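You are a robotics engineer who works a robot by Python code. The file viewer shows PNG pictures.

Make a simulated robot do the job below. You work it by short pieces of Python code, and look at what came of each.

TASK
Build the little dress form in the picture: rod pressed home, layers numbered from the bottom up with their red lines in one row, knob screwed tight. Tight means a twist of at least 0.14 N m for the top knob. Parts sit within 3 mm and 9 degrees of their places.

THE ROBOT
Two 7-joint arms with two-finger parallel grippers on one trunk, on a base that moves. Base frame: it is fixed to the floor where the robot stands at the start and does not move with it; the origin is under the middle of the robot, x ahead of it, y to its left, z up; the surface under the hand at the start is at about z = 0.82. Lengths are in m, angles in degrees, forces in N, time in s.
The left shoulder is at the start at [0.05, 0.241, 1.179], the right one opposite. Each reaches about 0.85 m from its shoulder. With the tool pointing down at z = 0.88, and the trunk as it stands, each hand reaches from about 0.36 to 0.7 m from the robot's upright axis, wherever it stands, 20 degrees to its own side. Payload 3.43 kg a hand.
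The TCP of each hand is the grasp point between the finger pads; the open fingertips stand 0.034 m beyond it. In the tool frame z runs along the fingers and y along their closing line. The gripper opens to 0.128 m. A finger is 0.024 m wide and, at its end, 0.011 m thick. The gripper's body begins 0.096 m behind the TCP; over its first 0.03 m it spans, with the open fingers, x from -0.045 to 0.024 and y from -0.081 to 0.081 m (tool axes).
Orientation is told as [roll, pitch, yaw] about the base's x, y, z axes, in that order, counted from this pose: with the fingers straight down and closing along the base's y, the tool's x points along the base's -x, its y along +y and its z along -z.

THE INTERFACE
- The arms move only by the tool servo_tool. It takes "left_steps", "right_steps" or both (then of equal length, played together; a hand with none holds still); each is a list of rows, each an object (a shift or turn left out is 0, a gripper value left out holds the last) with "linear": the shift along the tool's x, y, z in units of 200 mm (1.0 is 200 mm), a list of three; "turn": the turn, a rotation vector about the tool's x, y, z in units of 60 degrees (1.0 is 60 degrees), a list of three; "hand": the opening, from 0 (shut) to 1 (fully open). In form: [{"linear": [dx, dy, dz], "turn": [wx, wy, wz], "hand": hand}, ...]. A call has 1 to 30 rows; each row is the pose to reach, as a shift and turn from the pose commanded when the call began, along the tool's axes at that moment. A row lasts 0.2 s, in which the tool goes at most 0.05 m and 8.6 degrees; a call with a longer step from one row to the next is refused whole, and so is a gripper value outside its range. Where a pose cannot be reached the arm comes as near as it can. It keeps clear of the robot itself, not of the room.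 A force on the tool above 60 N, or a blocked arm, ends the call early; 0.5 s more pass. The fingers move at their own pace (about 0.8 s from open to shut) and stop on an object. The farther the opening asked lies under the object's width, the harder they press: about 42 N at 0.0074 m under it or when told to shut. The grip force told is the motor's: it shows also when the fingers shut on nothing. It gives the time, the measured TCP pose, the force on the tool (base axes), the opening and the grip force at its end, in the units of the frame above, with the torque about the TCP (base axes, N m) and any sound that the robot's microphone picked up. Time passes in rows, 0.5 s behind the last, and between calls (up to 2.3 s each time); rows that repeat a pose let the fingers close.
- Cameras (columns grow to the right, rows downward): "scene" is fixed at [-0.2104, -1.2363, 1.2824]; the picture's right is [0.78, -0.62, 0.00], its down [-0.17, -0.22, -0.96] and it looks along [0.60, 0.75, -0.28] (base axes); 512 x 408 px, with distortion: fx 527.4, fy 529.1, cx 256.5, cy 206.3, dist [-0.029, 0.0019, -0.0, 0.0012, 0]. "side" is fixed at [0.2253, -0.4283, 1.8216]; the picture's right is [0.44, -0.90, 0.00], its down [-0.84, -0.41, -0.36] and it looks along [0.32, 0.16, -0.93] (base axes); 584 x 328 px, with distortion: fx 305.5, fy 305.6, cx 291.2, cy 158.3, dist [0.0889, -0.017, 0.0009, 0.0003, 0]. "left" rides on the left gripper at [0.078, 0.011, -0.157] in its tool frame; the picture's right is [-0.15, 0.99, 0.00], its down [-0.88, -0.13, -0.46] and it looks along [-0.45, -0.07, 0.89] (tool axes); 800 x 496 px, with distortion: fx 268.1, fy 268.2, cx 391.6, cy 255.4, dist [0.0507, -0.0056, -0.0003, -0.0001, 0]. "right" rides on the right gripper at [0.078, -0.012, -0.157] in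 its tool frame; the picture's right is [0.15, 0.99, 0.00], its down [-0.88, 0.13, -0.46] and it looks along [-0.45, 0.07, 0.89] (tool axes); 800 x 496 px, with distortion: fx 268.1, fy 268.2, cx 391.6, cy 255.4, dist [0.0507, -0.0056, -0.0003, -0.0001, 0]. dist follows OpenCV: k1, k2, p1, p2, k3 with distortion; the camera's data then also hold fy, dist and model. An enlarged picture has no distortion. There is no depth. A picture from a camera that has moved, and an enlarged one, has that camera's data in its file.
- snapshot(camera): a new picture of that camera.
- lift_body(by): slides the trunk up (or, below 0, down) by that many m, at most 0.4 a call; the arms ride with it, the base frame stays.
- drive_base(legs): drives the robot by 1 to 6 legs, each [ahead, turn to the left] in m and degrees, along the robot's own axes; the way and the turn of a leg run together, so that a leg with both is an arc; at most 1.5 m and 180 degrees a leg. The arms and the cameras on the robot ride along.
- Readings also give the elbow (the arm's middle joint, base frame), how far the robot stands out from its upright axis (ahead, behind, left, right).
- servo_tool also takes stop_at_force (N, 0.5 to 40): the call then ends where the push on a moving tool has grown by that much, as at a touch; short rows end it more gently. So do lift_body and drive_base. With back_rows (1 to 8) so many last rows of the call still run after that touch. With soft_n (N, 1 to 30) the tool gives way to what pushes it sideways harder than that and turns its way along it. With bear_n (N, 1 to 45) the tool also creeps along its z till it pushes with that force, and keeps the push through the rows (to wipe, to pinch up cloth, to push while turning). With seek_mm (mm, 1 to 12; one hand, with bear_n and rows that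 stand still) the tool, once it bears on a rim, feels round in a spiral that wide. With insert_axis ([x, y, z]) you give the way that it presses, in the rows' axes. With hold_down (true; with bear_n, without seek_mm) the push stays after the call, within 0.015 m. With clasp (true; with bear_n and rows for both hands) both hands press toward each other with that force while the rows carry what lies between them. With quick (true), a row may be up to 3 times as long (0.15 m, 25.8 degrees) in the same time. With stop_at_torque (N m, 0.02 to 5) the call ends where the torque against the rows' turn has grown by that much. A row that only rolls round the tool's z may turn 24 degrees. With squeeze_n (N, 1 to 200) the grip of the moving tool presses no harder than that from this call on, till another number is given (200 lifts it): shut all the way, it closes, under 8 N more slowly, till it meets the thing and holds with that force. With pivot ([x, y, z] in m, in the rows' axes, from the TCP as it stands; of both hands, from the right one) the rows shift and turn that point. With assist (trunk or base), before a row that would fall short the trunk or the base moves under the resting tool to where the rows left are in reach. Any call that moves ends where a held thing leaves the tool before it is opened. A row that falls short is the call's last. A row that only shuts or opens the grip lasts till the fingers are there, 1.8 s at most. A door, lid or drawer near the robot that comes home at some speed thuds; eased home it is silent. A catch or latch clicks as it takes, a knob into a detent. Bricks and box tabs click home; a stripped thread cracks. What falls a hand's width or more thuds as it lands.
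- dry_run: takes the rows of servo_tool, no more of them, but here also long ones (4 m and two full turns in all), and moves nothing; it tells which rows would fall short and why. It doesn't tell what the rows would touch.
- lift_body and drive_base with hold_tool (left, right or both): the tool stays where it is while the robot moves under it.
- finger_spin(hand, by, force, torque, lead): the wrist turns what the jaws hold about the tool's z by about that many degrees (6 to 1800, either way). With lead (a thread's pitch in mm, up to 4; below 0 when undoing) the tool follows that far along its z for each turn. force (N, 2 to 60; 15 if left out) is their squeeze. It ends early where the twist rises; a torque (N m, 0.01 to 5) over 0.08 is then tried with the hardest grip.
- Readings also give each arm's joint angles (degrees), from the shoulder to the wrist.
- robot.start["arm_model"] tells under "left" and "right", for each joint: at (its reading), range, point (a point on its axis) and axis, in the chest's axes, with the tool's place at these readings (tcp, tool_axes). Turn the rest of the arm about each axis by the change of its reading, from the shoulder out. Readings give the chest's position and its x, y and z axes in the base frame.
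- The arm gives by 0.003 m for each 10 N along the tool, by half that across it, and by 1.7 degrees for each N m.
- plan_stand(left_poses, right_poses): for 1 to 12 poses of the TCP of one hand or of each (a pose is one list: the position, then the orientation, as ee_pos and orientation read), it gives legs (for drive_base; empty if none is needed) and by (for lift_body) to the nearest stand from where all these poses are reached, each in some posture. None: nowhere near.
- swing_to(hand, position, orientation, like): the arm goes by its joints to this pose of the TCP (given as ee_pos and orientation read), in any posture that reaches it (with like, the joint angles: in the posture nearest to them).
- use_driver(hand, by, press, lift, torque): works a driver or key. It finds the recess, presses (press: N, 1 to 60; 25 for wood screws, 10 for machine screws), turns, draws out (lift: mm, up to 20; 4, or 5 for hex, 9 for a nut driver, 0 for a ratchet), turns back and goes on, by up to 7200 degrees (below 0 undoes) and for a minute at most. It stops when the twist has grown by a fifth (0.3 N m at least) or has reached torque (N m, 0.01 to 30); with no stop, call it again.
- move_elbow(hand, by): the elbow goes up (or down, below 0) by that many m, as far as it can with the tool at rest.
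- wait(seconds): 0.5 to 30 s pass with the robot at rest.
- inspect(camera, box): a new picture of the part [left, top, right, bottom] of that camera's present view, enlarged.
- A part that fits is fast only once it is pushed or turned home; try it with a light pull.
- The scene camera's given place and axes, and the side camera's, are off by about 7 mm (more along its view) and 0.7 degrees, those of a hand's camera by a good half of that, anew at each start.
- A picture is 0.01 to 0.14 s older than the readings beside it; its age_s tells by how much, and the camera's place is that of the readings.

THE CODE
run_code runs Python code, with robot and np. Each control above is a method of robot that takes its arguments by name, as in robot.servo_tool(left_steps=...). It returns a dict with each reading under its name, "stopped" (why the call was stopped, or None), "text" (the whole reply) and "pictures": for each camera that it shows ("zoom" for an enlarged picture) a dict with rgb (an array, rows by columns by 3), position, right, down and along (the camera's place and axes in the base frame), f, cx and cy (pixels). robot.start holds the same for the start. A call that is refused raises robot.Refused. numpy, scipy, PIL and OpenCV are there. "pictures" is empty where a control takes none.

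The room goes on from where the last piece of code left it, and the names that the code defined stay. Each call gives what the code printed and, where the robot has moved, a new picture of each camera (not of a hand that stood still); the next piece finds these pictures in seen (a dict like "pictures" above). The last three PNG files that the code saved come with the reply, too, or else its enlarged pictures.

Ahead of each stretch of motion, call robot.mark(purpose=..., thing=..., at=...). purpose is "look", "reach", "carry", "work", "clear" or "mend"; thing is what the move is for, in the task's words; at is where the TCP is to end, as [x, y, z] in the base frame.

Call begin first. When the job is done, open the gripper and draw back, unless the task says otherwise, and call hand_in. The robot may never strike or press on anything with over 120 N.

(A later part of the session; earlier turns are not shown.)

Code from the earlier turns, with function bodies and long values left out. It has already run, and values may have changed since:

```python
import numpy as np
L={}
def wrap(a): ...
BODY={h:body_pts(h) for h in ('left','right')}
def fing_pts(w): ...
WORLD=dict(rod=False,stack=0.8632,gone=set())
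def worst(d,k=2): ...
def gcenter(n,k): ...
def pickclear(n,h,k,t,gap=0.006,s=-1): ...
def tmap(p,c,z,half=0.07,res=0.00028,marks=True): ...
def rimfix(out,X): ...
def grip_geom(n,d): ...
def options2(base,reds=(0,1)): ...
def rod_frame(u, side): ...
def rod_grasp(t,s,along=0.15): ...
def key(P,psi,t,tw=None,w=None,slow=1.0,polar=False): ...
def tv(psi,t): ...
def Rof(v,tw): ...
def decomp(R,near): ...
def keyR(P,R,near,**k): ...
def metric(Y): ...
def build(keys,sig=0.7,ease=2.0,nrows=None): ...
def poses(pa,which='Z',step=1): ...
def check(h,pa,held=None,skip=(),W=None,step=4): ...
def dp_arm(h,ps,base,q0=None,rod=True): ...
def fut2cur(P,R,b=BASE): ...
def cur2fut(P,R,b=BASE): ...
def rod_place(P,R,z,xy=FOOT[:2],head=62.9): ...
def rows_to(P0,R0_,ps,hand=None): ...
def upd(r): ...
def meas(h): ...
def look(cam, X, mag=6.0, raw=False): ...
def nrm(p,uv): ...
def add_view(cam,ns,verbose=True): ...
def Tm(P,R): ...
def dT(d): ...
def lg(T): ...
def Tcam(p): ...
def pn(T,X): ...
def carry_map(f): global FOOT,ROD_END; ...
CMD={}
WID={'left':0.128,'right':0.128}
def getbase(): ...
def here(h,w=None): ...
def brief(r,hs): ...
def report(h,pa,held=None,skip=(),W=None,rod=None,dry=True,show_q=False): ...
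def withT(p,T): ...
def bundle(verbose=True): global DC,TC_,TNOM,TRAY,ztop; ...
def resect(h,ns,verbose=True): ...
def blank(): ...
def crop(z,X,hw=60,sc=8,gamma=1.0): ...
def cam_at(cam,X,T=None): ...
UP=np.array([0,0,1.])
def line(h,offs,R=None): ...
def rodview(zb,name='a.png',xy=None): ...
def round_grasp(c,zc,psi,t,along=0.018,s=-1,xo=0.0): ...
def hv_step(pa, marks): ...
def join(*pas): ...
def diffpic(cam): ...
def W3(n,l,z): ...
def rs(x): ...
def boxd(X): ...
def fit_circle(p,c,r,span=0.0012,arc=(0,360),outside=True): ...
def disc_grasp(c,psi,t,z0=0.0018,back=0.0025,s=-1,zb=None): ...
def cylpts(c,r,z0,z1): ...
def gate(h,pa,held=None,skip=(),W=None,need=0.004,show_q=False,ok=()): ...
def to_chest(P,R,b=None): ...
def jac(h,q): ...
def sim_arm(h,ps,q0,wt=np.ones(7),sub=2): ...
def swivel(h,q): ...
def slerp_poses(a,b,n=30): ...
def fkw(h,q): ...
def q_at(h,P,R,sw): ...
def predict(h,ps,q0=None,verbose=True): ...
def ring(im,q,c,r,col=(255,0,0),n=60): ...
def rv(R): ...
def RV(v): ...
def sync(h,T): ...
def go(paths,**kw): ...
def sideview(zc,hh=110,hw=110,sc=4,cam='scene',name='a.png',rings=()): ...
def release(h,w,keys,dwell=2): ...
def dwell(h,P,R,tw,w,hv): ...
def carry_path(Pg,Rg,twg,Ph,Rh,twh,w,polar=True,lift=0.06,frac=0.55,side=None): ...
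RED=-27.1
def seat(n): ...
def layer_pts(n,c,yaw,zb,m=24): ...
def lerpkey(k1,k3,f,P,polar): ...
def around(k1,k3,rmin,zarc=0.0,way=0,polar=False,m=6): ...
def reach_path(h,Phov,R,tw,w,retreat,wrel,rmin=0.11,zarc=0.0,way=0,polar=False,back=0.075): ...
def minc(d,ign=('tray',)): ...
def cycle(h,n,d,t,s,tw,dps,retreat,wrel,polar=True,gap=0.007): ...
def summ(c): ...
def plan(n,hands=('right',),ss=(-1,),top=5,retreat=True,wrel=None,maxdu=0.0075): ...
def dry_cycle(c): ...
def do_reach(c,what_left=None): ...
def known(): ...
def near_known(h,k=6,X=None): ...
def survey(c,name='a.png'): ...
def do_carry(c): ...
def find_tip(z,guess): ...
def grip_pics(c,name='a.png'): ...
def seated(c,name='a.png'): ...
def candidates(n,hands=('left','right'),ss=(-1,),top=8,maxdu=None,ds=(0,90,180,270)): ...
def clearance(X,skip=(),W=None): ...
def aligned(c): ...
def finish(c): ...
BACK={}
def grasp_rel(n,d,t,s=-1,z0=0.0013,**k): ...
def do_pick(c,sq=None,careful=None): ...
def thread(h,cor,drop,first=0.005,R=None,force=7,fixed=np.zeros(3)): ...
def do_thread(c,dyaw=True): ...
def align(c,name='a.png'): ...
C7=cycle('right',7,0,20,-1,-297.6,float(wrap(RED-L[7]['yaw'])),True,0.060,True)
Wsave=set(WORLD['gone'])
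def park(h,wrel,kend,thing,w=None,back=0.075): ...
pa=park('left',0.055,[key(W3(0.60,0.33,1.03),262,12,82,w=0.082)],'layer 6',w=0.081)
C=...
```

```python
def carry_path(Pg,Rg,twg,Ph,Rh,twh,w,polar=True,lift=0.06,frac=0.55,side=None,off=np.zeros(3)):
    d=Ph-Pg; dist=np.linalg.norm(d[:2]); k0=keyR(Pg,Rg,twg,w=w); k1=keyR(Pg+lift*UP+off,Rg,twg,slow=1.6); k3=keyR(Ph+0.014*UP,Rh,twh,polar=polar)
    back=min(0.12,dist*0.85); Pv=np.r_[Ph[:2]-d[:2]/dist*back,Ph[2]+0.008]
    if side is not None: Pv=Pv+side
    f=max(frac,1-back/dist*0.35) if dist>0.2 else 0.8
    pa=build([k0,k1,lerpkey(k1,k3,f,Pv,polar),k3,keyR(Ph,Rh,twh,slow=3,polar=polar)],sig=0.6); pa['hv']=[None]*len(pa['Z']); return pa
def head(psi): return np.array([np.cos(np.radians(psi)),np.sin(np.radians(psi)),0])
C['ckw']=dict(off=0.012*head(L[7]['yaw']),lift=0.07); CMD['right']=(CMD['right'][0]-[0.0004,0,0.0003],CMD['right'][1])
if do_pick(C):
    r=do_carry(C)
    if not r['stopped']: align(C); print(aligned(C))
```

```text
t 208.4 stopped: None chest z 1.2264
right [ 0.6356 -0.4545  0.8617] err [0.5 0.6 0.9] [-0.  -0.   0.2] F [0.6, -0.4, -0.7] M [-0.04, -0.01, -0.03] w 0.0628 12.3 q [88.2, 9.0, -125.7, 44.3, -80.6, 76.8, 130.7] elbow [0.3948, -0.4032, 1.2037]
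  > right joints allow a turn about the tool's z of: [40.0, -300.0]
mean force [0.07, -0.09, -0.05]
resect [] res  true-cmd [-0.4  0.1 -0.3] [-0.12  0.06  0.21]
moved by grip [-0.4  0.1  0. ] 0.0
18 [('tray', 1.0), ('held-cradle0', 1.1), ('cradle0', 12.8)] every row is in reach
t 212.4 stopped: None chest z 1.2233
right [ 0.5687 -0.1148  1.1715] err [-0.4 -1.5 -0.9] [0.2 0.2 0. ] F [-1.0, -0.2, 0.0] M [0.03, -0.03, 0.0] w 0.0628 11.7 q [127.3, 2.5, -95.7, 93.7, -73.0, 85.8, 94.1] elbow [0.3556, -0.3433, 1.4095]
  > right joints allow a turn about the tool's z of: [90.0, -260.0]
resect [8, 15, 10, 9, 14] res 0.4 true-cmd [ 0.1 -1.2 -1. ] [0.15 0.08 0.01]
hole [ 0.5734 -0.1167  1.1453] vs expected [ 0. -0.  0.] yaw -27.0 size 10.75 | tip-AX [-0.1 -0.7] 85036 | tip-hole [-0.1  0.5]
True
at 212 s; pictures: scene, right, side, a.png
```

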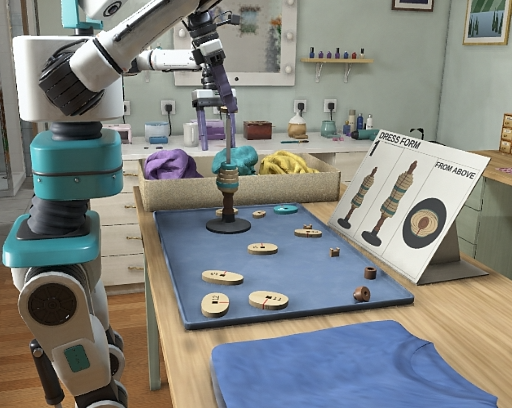

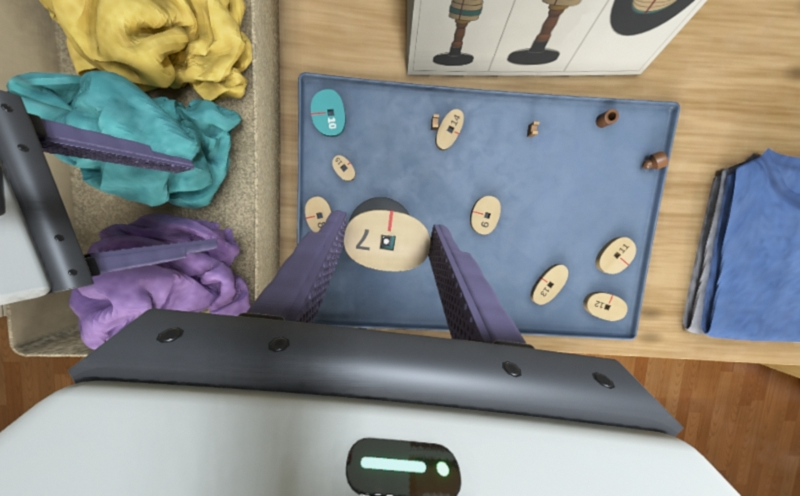

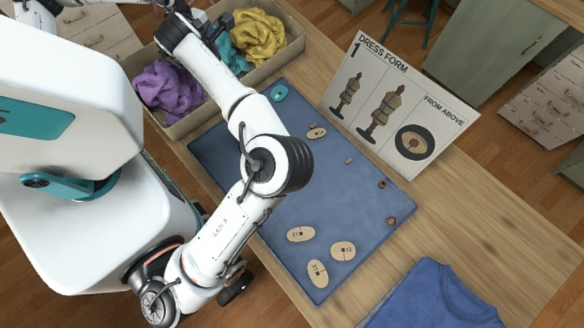

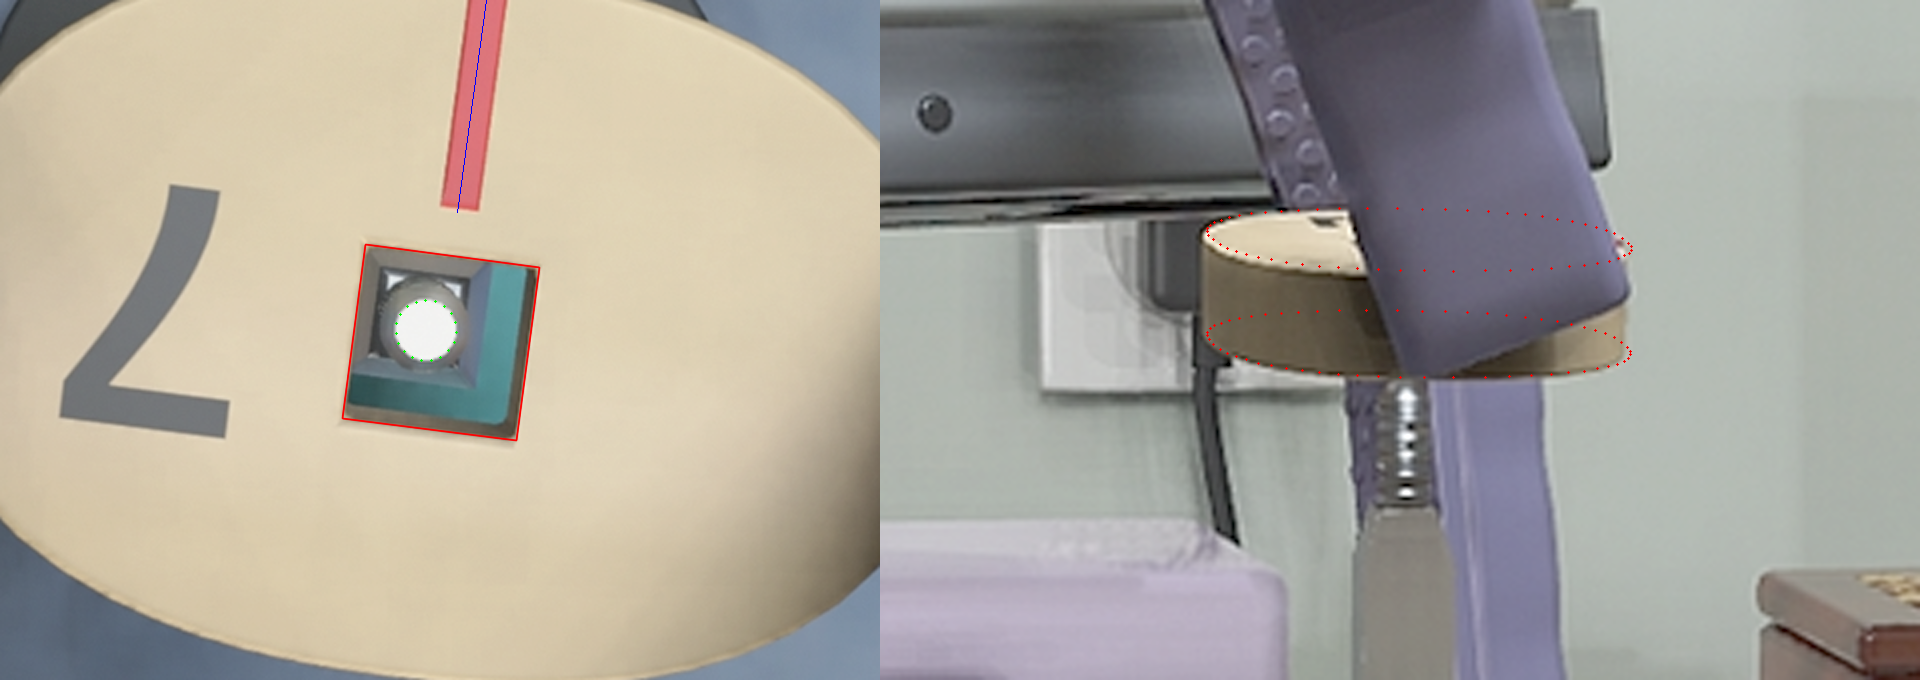

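```python
import inspect as _i
r=do_thread(C); seated(C)
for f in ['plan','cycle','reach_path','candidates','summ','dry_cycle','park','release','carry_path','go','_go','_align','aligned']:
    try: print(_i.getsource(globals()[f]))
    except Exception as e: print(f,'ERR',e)
```

```text
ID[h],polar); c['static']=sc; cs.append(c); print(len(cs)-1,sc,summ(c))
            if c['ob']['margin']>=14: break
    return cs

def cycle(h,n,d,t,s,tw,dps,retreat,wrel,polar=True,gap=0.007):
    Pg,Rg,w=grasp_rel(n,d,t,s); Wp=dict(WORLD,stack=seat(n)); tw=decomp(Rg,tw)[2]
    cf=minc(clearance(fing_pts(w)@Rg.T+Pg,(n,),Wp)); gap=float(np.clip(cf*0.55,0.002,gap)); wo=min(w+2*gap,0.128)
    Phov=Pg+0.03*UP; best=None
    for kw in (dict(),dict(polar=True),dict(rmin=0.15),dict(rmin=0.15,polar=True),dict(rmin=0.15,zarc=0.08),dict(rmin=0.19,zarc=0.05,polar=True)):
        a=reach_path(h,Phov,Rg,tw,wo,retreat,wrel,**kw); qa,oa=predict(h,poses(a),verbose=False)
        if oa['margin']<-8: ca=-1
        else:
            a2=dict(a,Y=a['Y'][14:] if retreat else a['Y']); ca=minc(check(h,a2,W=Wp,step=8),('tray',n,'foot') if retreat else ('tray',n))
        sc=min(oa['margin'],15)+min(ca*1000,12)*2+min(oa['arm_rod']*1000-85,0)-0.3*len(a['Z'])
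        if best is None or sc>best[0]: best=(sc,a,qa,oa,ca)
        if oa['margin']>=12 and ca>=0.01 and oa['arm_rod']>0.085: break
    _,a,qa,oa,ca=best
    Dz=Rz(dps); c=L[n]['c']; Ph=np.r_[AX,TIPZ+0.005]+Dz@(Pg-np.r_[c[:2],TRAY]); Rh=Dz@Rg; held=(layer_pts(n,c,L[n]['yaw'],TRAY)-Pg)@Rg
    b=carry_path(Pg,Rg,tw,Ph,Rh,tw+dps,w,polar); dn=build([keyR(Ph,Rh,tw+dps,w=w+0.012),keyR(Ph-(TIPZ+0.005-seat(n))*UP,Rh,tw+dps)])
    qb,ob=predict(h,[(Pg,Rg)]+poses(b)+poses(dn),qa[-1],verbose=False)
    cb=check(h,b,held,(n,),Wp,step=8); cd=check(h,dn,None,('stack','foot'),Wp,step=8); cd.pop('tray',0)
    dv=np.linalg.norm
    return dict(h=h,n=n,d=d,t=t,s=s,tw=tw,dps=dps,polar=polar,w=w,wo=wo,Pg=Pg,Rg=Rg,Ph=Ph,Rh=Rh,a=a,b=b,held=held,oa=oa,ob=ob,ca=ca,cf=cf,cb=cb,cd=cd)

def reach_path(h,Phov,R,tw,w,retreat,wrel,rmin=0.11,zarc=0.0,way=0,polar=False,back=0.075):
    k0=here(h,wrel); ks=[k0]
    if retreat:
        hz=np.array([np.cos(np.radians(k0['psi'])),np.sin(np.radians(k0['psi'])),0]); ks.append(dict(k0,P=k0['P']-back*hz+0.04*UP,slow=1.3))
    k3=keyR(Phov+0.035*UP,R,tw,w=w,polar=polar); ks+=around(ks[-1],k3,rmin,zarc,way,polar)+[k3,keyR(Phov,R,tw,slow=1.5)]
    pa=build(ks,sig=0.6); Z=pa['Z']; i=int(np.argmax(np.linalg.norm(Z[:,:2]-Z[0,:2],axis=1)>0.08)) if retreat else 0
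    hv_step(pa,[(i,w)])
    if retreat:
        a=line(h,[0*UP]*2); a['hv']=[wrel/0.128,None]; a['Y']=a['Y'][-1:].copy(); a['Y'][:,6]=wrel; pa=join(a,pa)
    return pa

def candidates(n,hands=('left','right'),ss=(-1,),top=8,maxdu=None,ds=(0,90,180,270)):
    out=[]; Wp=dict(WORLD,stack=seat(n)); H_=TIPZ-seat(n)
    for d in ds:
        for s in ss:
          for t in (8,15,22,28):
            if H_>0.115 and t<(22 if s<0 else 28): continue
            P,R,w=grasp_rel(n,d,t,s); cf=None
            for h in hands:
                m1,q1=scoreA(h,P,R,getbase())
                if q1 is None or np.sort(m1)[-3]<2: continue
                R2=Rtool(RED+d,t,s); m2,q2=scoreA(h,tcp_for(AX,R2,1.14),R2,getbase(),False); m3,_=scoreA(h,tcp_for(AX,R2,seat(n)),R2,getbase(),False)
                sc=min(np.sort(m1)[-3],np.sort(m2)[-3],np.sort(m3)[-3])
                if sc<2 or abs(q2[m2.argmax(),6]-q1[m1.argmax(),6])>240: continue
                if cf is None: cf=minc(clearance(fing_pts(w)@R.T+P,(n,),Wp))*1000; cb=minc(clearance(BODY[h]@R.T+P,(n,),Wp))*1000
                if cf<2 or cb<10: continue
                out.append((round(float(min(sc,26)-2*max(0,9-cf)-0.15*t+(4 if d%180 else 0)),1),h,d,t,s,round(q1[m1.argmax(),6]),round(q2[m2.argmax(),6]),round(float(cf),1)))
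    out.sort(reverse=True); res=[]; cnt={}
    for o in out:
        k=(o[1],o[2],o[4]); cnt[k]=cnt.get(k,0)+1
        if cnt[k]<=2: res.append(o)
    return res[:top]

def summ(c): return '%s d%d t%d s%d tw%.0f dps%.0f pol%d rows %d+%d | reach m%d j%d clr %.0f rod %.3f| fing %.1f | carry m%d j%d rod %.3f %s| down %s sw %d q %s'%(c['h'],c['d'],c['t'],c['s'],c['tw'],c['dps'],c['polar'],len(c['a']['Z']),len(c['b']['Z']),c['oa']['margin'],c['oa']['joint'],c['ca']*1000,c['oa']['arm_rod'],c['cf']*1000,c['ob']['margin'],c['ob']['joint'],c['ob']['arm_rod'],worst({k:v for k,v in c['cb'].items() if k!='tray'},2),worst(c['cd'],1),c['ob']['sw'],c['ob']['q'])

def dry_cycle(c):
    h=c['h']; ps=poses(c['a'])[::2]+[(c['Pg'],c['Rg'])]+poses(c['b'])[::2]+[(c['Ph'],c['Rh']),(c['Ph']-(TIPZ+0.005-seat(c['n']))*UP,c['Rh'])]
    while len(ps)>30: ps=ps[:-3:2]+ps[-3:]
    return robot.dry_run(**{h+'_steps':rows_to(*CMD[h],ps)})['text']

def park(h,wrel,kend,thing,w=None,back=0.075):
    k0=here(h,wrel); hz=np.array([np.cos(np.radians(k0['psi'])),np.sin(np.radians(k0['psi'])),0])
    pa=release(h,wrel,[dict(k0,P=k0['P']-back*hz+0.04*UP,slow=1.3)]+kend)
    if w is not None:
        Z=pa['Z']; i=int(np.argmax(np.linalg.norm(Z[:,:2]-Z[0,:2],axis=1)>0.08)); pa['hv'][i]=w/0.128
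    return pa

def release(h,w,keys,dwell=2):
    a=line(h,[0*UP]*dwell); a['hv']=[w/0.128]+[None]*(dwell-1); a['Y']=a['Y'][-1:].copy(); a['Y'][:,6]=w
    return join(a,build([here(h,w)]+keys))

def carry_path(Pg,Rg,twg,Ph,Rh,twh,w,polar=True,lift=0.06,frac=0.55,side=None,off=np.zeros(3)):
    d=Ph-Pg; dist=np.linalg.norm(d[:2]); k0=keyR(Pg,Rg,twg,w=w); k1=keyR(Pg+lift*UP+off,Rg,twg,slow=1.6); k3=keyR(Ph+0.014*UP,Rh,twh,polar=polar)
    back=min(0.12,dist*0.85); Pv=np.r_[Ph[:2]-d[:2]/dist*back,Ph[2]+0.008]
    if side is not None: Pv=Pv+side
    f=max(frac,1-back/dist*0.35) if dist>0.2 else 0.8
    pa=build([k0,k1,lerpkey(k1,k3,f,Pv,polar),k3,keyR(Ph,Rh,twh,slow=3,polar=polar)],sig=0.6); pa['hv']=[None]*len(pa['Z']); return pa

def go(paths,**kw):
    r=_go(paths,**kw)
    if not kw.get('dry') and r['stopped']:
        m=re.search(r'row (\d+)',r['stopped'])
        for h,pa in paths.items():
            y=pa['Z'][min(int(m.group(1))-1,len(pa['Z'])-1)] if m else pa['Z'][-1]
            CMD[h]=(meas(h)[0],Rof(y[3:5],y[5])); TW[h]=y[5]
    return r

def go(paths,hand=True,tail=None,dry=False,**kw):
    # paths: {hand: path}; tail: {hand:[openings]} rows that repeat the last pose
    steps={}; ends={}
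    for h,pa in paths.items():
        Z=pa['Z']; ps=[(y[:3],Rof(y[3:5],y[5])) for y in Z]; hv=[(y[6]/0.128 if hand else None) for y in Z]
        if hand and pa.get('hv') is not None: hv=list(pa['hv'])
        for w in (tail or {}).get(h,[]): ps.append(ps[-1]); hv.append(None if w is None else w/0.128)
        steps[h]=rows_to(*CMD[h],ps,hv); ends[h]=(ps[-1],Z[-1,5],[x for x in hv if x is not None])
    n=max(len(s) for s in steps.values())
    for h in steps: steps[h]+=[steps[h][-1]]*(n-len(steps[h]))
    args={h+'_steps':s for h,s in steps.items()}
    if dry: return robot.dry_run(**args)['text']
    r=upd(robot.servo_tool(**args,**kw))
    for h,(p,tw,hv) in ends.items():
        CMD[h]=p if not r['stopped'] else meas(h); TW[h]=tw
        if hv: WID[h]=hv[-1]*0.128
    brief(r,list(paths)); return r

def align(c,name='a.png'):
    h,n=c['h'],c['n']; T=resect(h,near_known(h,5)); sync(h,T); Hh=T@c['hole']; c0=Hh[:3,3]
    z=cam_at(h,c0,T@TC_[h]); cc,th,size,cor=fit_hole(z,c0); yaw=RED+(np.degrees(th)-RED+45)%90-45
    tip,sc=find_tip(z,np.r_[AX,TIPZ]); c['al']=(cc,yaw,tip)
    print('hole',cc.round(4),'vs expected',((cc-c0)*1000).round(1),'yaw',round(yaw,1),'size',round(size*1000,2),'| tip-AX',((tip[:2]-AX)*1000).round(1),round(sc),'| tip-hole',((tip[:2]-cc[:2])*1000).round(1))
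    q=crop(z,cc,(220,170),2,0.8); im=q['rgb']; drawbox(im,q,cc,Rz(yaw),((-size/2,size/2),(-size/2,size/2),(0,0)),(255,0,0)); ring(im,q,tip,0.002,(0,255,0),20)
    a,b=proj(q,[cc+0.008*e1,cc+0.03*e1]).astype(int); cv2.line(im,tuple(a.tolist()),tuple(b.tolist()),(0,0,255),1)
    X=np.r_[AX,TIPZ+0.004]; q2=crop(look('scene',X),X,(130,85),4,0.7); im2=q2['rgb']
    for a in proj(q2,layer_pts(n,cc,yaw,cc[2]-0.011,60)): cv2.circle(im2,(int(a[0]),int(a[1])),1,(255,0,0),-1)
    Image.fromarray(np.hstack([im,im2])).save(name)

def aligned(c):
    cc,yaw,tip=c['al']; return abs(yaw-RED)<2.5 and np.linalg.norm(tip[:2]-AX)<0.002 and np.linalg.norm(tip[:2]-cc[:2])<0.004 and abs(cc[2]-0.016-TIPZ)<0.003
at 219 s; pictures: scene, right, side, a.png
```

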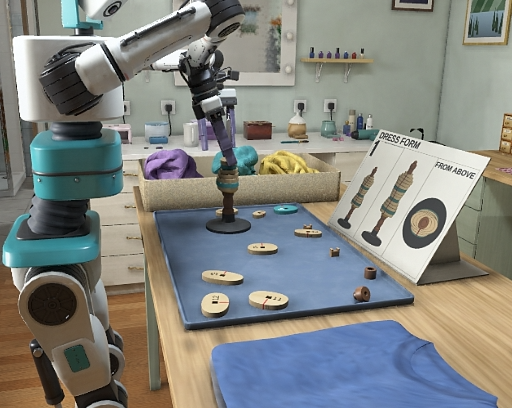

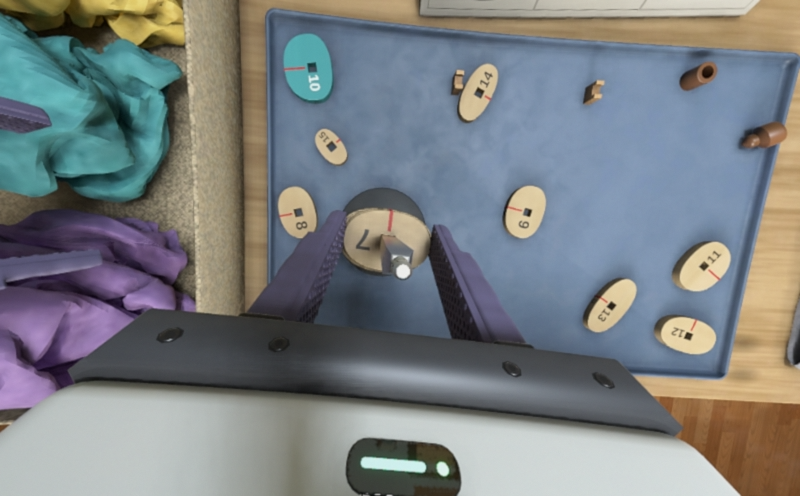

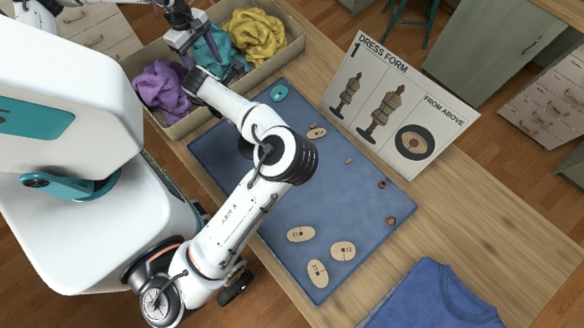

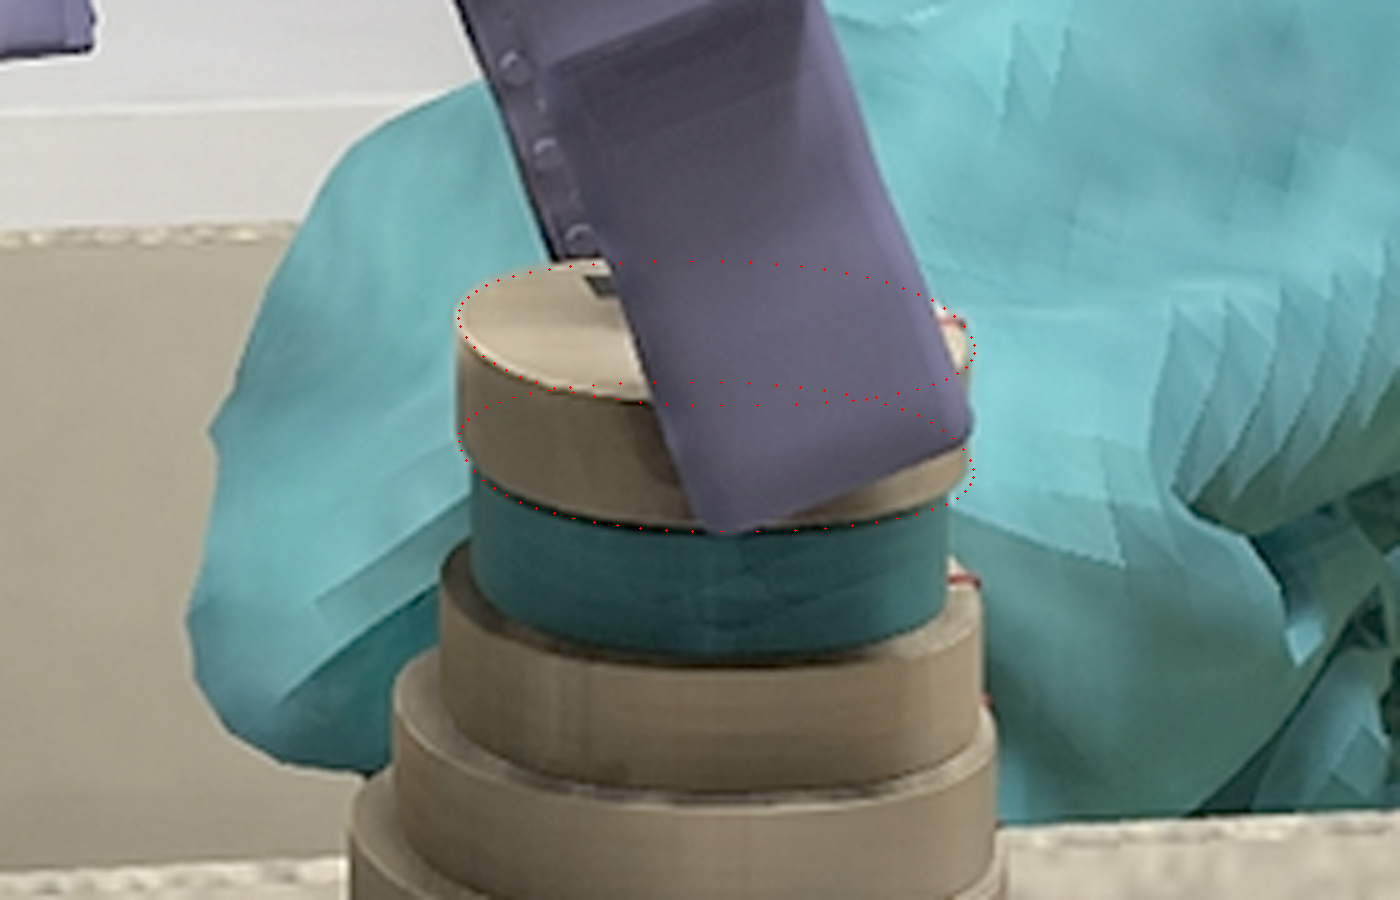

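```python
WORLD['stack']=seat(8); C7=C
CS=plan(9,hands=('right',),top=4,wrel=C7['w']+0.014,retreat=True)
C8=cycle('left',8,180,12,-1,82,-109,False,WID['left'],True); print(summ(C8), C8['wo'],WID['left'])
C8b=cycle('left',8,180,12,-1,82,-109,False,WID['left'],False); print(summ(C8b))
print(L[8]['yaw'], RED-L[8]['yaw'])
```

```text
0 28.8 right d90 t8 s-1 tw-34 dps-83 pol1 rows 29+16 | reach m18 j4 clr 4 rod 0.153| fing 98.8 | carry m26 j6 rod 0.164 [('held-rod', 15.7), ('rod', 17.7)]| down [('rod', 22.4)] sw 117 q [115, 7, -107, 92, -64, 69, -8]
1 27.8 right d90 t15 s-1 tw-34 dps-83 pol1 rows 29+16 | reach m20 j4 clr 4 rod 0.153| fing 98.4 | carry m28 j6 rod 0.168 [('held-rod', 15.7), ('rod', 17.7)]| down [('rod', 22.5)] sw 112 q [113, 13, -104, 97, -67, 64, -7]
2 22.9 right d0 t8 s-1 tw-124 dps-83 pol1 rows 18+16 | reach m14 j4 clr 4 rod 0.153| fing 92.7 | carry m22 j2 rod 0.165 [('held-rod', 15.6), ('rod', 16.9)]| down [('rod', 22.4)] sw 129 q [123, -1, -113, 93, -63, 68, 88]
3 22.6 right d0 t15 s-1 tw-124 dps-83 pol1 rows 18+16 | reach m12 j4 clr 4 rod 0.153| fing 93.0 | carry m21 j2 rod 0.168 [('held-rod', 15.6), ('rod', 16.9)]| down [('rod', 24.0)] sw 132 q [126, -2, -113, 98, -70, 66, 95]
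left d180 t12 s-1 tw82 dps-109 pol1 rows 7+19 | reach m32 j4 clr 15 rod 0.162| fing 13.0 | carry m5 j6 rod 0.153 [('held-rim', 6.3), ('rim', 13.0)]| down [('rod', 12.8)] sw 94 q [98, 20, -91, 91, -71, 97, -113] 0.082 0.081
left d180 t12 s-1 tw82 dps-109 pol0 rows 7+19 | reach m32 j4 clr 15 rod 0.162| fing 13.0 | carry m5 j6 rod 0.153 [('held-rim', 6.3), ('rim', 13.0)]| down [('rod', 12.8)] sw 94 q [98, 20, -91, 91, -71, 96, -113]
82.07284622420987 -109.17284622420988
at 219 s; pictures: none, as the robot has not moved
```

```python
from scipy.spatial import cKDTree
def hand_cloud(h,P,R,w): return np.vstack([BODY[h],fing_pts(w)])@R.T+P
def delay(h,pa,k):
    a=line(h,[0*UP]*k); a['hv']=[None]*k; a['Y']=a['Y'][-1:].copy(); a['Y'][:,6]=WID[h]; return join(a,pa)
def hh(pl,pr):
    n=max(len(pl),len(pr)); ds=[]
    for i in range(n):
        a=pl[min(i,len(pl)-1)]; b=pr[min(i,len(pr)-1)]
        ds.append(cKDTree(hand_cloud('left',*a,0.09)).query(hand_cloud('right',*b,0.09))[0].min())
    return np.round(ds,3)
C9=CS[0]
a2=dict(C9['a'],Y=C9['a']['Y'][14:]); print(worst(check('right',a2,W=WORLD,step=4),4))
print(C9['a']['hv'], C9['wo'])
C8['wo']=WID['left']; C8['a']['hv']=[None]*len(C8['a']['Z']); C8['sq']=13
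al=delay('left',C8['a'],14)
print(hh(poses(al),poses(C9['a'])))
print('left carry vs right hover',hh(poses(C8['b'])+[(C8['Ph']-0.12*UP,C8['Rh'])],poses(C9['a'])[-1:]))
print(go({'left':al,'right':C9['a']},dry=True)); print(dry_cycle(C8)); print(dry_cycle(C9))
print(np.round(C9['a']['Z'],3))
```

```text
[('stack', 8.7), (9, 21.5), ('rod', 31.1), ('tray', 31.3)]
[np.float64(0.609375), None, None, None, None, None, None, np.float64(0.515625), None, None, None, None, None, None, None, None, None, None, None, None, None, None, None, None, None, None, None, None, None] 0.066
[0.105 0.105 0.106 0.113 0.128 0.136 0.134 0.133 0.134 0.139 0.146 0.155
 0.164 0.172 0.175 0.162 0.137 0.113 0.102 0.108 0.12  0.133 0.147 0.153
 0.161 0.169 0.179 0.185 0.187]
left carry vs right hover [0.182 0.186 0.194 0.203 0.21  0.217 0.207 0.199 0.192 0.186 0.185 0.187
 0.194 0.199 0.185 0.163 0.146 0.136 0.134 0.082]
every row is in reach
left hand would fall short: row 17 (row 17: the arm would meet the other arm; short by 0.065 m and 0.0 degrees; the last pose is in reach with the trunk moved by -0.1 m; with assist the robot looks for a place from which the rows are in reach)
every row is in reach
[[ 5.69000e-01 -1.14000e-01  1.03500e+00 -9.22600e+00 -1.78940e+01
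  -2.07282e+02  0.00000e+00]
 [ 5.69000e-01 -1.14000e-01  1.03500e+00 -9.22600e+00 -1.78940e+01
  -2.07282e+02  0.00000e+00]
 [ 5.62000e-01 -1.11000e-01  1.03900e+00 -9.22600e+00 -1.78940e+01
  -2.07282e+02  7.80000e-02]
 [ 5.41000e-01 -1.00000e-01  1.05200e+00 -9.22500e+00 -1.78920e+01
  -2.07265e+02  7.80000e-02]
 [ 5.12000e-01 -8.60000e-02  1.06700e+00 -9.14300e+00 -1.77450e+01
  -2.06227e+02  7.80000e-02]
 [ 4.94000e-01 -8.60000e-02  1.06800e+00 -8.58400e+00 -1.67410e+01
  -1.99136e+02  7.80000e-02]
 [ 4.86000e-01 -9.10000e-02  1.06100e+00 -7.97100e+00 -1.56420e+01
  -1.91368e+02  7.80000e-02]
 [ 4.78000e-01 -9.60000e-02  1.05400e+00 -7.35600e+00 -1.45400e+01
  -1.83573e+02  7.80000e-02]
 [ 4.71000e-01 -1.03000e-01  1.04800e+00 -6.74100e+00 -1.34370e+01
  -1.75778e+02  7.80000e-02]
 [ 4.66000e-01 -1.12000e-01  1.04100e+00 -6.12600e+00 -1.23340e+01
  -1.67983e+02  7.80000e-02]
 [ 4.61000e-01 -1.21000e-01  1.03400e+00 -5.51100e+00 -1.12310e+01
  -1.60188e+02  7.80000e-02]
 [ 4.57000e-01 -1.30000e-01  1.02700e+00 -4.89600e+00 -1.01280e+01
  -1.52393e+02  7.80000e-02]
 [ 4.53000e-01 -1.41000e-01  1.02100e+00 -4.28100e+00 -9.02500e+00
  -1.44598e+02  7.80000e-02]
 [ 4.51000e-01 -1.53000e-01  1.01400e+00 -3.66600e+00 -7.92200e+00
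  -1.36803e+02  7.80000e-02]
 [ 4.50000e-01 -1.65000e-01  1.00700e+00 -3.05100e+00 -6.81900e+00
  -1.29008e+02  7.80000e-02]
 [ 4.52000e-01 -1.77000e-01  1.00000e+00 -2.43700e+00 -5.71700e+00
  -1.21213e+02  7.80000e-02]
 [ 4.67000e-01 -1.92000e-01  9.94000e-01 -1.82200e+00 -4.61400e+00
  -1.13417e+02  7.80000e-02]
 [ 4.87000e-01 -2.08000e-01  9.87000e-01 -1.20700e+00 -3.51100e+00
  -1.05622e+02  7.80000e-02]
 [ 5.07000e-01 -2.23000e-01  9.80000e-01 -5.92000e-01 -2.40800e+00
  -9.78270e+01  7.80000e-02]
 [ 5.21000e-01 -2.37000e-01  9.74000e-01  2.30000e-02 -1.30500e+00
  -9.00320e+01  7.80000e-02]
 [ 5.26000e-01 -2.48000e-01  9.67000e-01  6.38000e-01 -2.02000e-01
  -8.22370e+01  7.80000e-02]
 [ 5.27000e-01 -2.59000e-01  9.60000e-01  1.25300e+00  9.01000e-01
  -7.44420e+01  7.80000e-02]
 [ 5.29000e-01 -2.70000e-01  9.53000e-01  1.86800e+00  2.00400e+00
  -6.66470e+01  7.80000e-02]
 [ 5.30000e-01 -2.80000e-01  9.47000e-01  2.48300e+00  3.10600e+00
  -5.88510e+01  7.60000e-02]
 [ 5.31000e-01 -2.91000e-01  9.40000e-01  3.09800e+00  4.20900e+00
  -5.10560e+01  7.30000e-02]
 [ 5.33000e-01 -3.01000e-01  9.33000e-01  3.71100e+00  5.30900e+00
  -4.32830e+01  7.00000e-02]
 [ 5.34000e-01 -3.11000e-01  9.21000e-01  4.28000e+00  6.32900e+00
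  -3.60730e+01  6.70000e-02]
 [ 5.35000e-01 -3.14000e-01  8.97000e-01  4.44600e+00  6.62600e+00
  -3.39730e+01  6.60000e-02]
 [ 5.35000e-01 -3.14000e-01  8.90000e-01  4.45600e+00  6.64400e+00
  -3.38460e+01  6.60000e-02]]
at 219 s; pictures: scene, side
```

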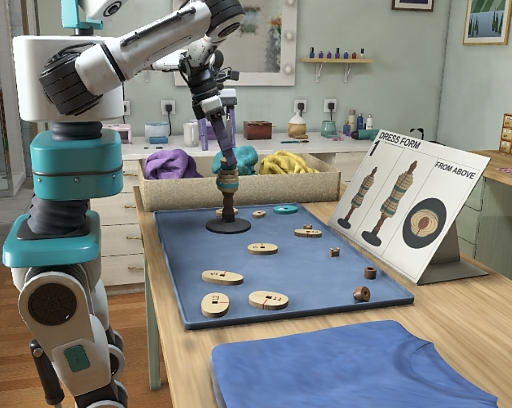

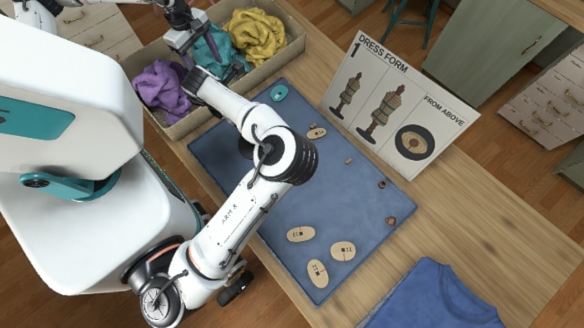

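```python
al=delay('left',C8['a'],20)
assert go({'left':al,'right':C9['a']},dry=True)=='every row is in reach'
robot.mark(purpose='reach',thing='layer 8 (left hand) and layer 9 (right hand)',at=C8['Pg'].tolist())
r=go({'left':al,'right':C9['a']},squeeze_n=200)
C=C8; survey(C); print(dry_cycle(C))
```

```text
t 225.0 stopped: None chest z 1.2233
left [ 0.6357 -0.0167  0.8906] err [-0.9  1.2  0.1] [ 0.2  0.1 -0.1] F [-0.5, -0.8, -0.1] M [-0.03, 0.01, -0.01] w 0.0811 0.1 q [88.4, 48.9, -106.9, 109.3, -93.9, 62.0, -15.2] elbow [0.5934, 0.3141, 1.2106]
right [ 0.5347 -0.3127  0.8921] err [0.1 1.  2. ] [ 0.1  0.2 -0.2] F [-0.4, -0.7, 0.0] M [0.0, -0.02, -0.01] w 0.0661 0.1 q [90.3, 31.1, -108.0, 91.5, -82.2, 74.9, -110.3] elbow [0.3254, -0.4899, 1.2179]
  > left joints allow a turn about the tool's z of: [150.0, -180.0]
  > right joints allow a turn about the tool's z of: [290.0, -60.0]
resect [8, 15, 10] res 1.6 true-cmd [ 0.2  1.  -0. ] [0.24 0.03 0.03]
layer 8 offset [0.  0.1 0. ] dyaw 0.25 size 10.73 width 0.0811 wanted 0.081
every row is in reach
at 225 s; pictures: scene, right, left, side, a.png
```

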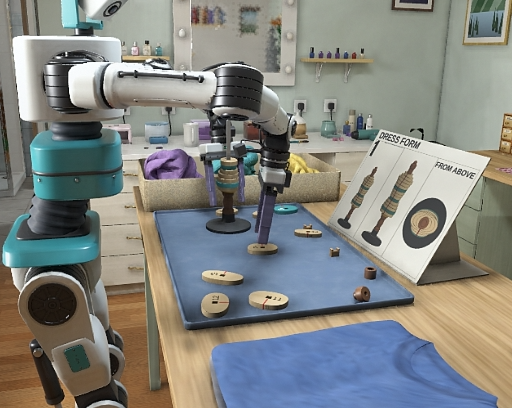

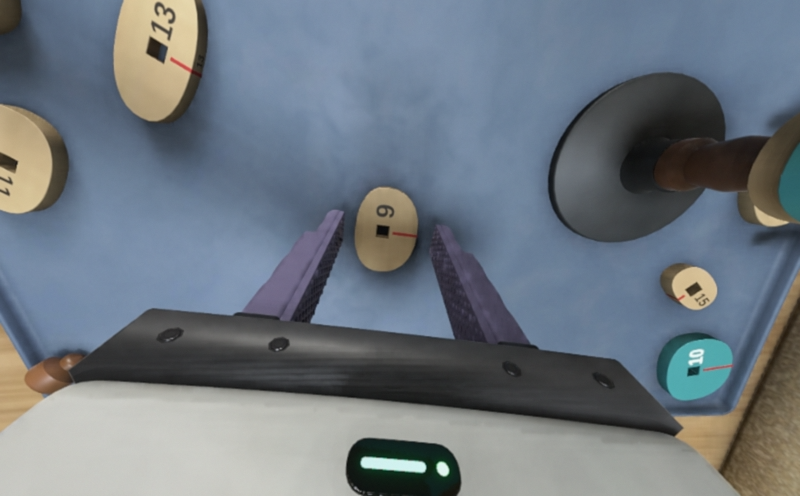

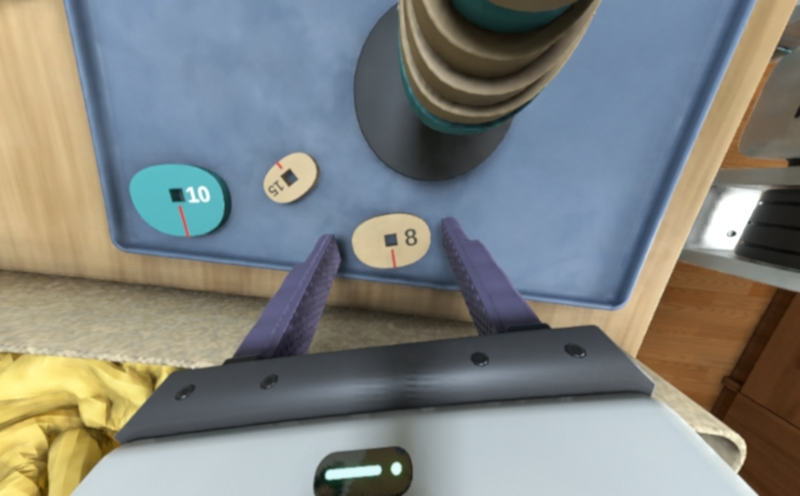

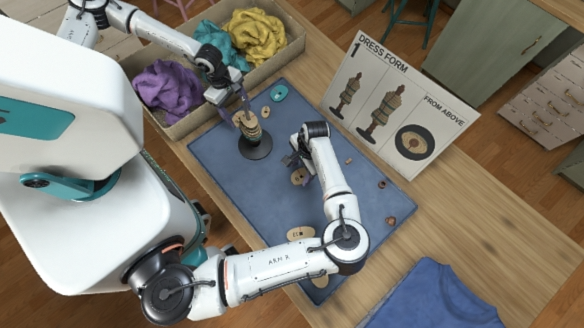

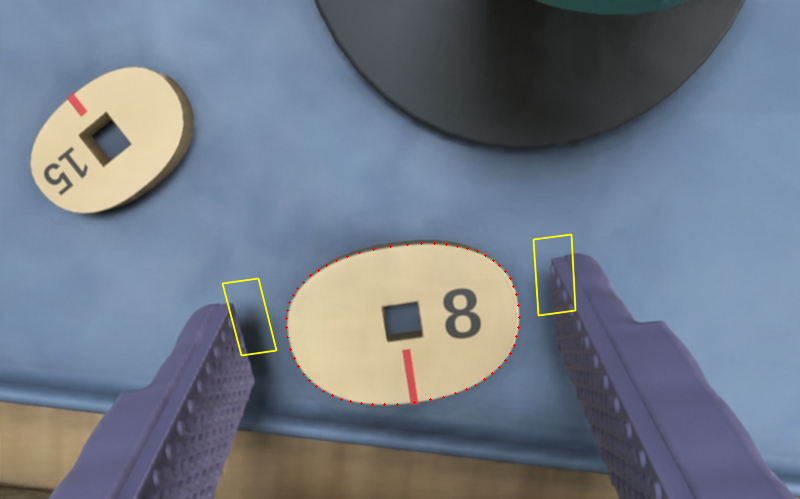

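```python
print(worst(C['cb'],5)); ok=finish(C); print(ok, C.get('short'))
```

```text
[('tray', 1.3), ('held-rim', 6.3), ('rim', 13.0), ('held-rod', 15.8), ('rod', 17.9)]
t 228.0 stopped: None chest z 1.2232
left [ 0.6356 -0.0173  0.8613] err [-1.   0.6  0.8] [ 0.4  0.  -0.1] F [-0.3, 0.0, 0.6] M [-0.01, 0.03, 0.02] w 0.067 10.8 q [84.8, 47.5, -108.0, 107.1, -97.0, 59.0, -15.1] elbow [0.5966, 0.3061, 1.198]
  > left joints allow a turn about the tool's z of: [150.0, -190.0]
mean force [-0.21, -0.04, 0.01]
resect [15, 10] res 0.4 true-cmd [-0.  -0.   0.2] [ 0.36  0.05 -0.03]
moved by grip [0.1 0.4 0. ] -0.2
19 [('tray', 1.5), ('held-rim', 6.3), ('rim', 13.1)] every row is in reach
t 232.1 stopped: None chest z 1.2233
left [ 0.5722 -0.1172  1.1726] err [-1.6 -1.5 -0. ] [0.2 0.1 0.1] F [-0.4, 0.3, -0.7] M [0.02, -0.02, -0.02] w 0.067 11.5 q [116.6, 17.1, -93.9, 81.7, -54.9, 103.3, -117.6] elbow [0.5849, 0.1556, 1.3533]
  > left joints allow a turn about the tool's z of: [60.0, -320.0]
resect [9, 14, 13] res 0.5 true-cmd [-0.8 -1.1  0.1] [0.16 0.09 0.04]
hole [ 0.5728 -0.1162  1.1464] vs expected [0.2 0.4 0. ] yaw -28.5 size 10.42 | tip-AX [-0.3  0. ] 25489 | tip-hole [0.3 0.6]
t 238.0 stopped: None chest z 1.2233
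left [ 0.5744 -0.1157  1.0463] err [1.2 0.9 0.3] [ 0.3  0.1 -0.1] F [0.0, 0.3, 0.9] M [-0.05, 0.03, 0.02] w 0.067 11.1 q [106.7, 19.5, -101.8, 91.3, -63.7, 88.9, -114.9] elbow [0.6077, 0.1623, 1.3034]
  > left joints allow a turn about the tool's z of: [60.0, -310.0]
went down 0.1264 of 0.1267
True 0.000268038771727902
at 238 s; pictures: scene, left, side, b.png, a.png
```

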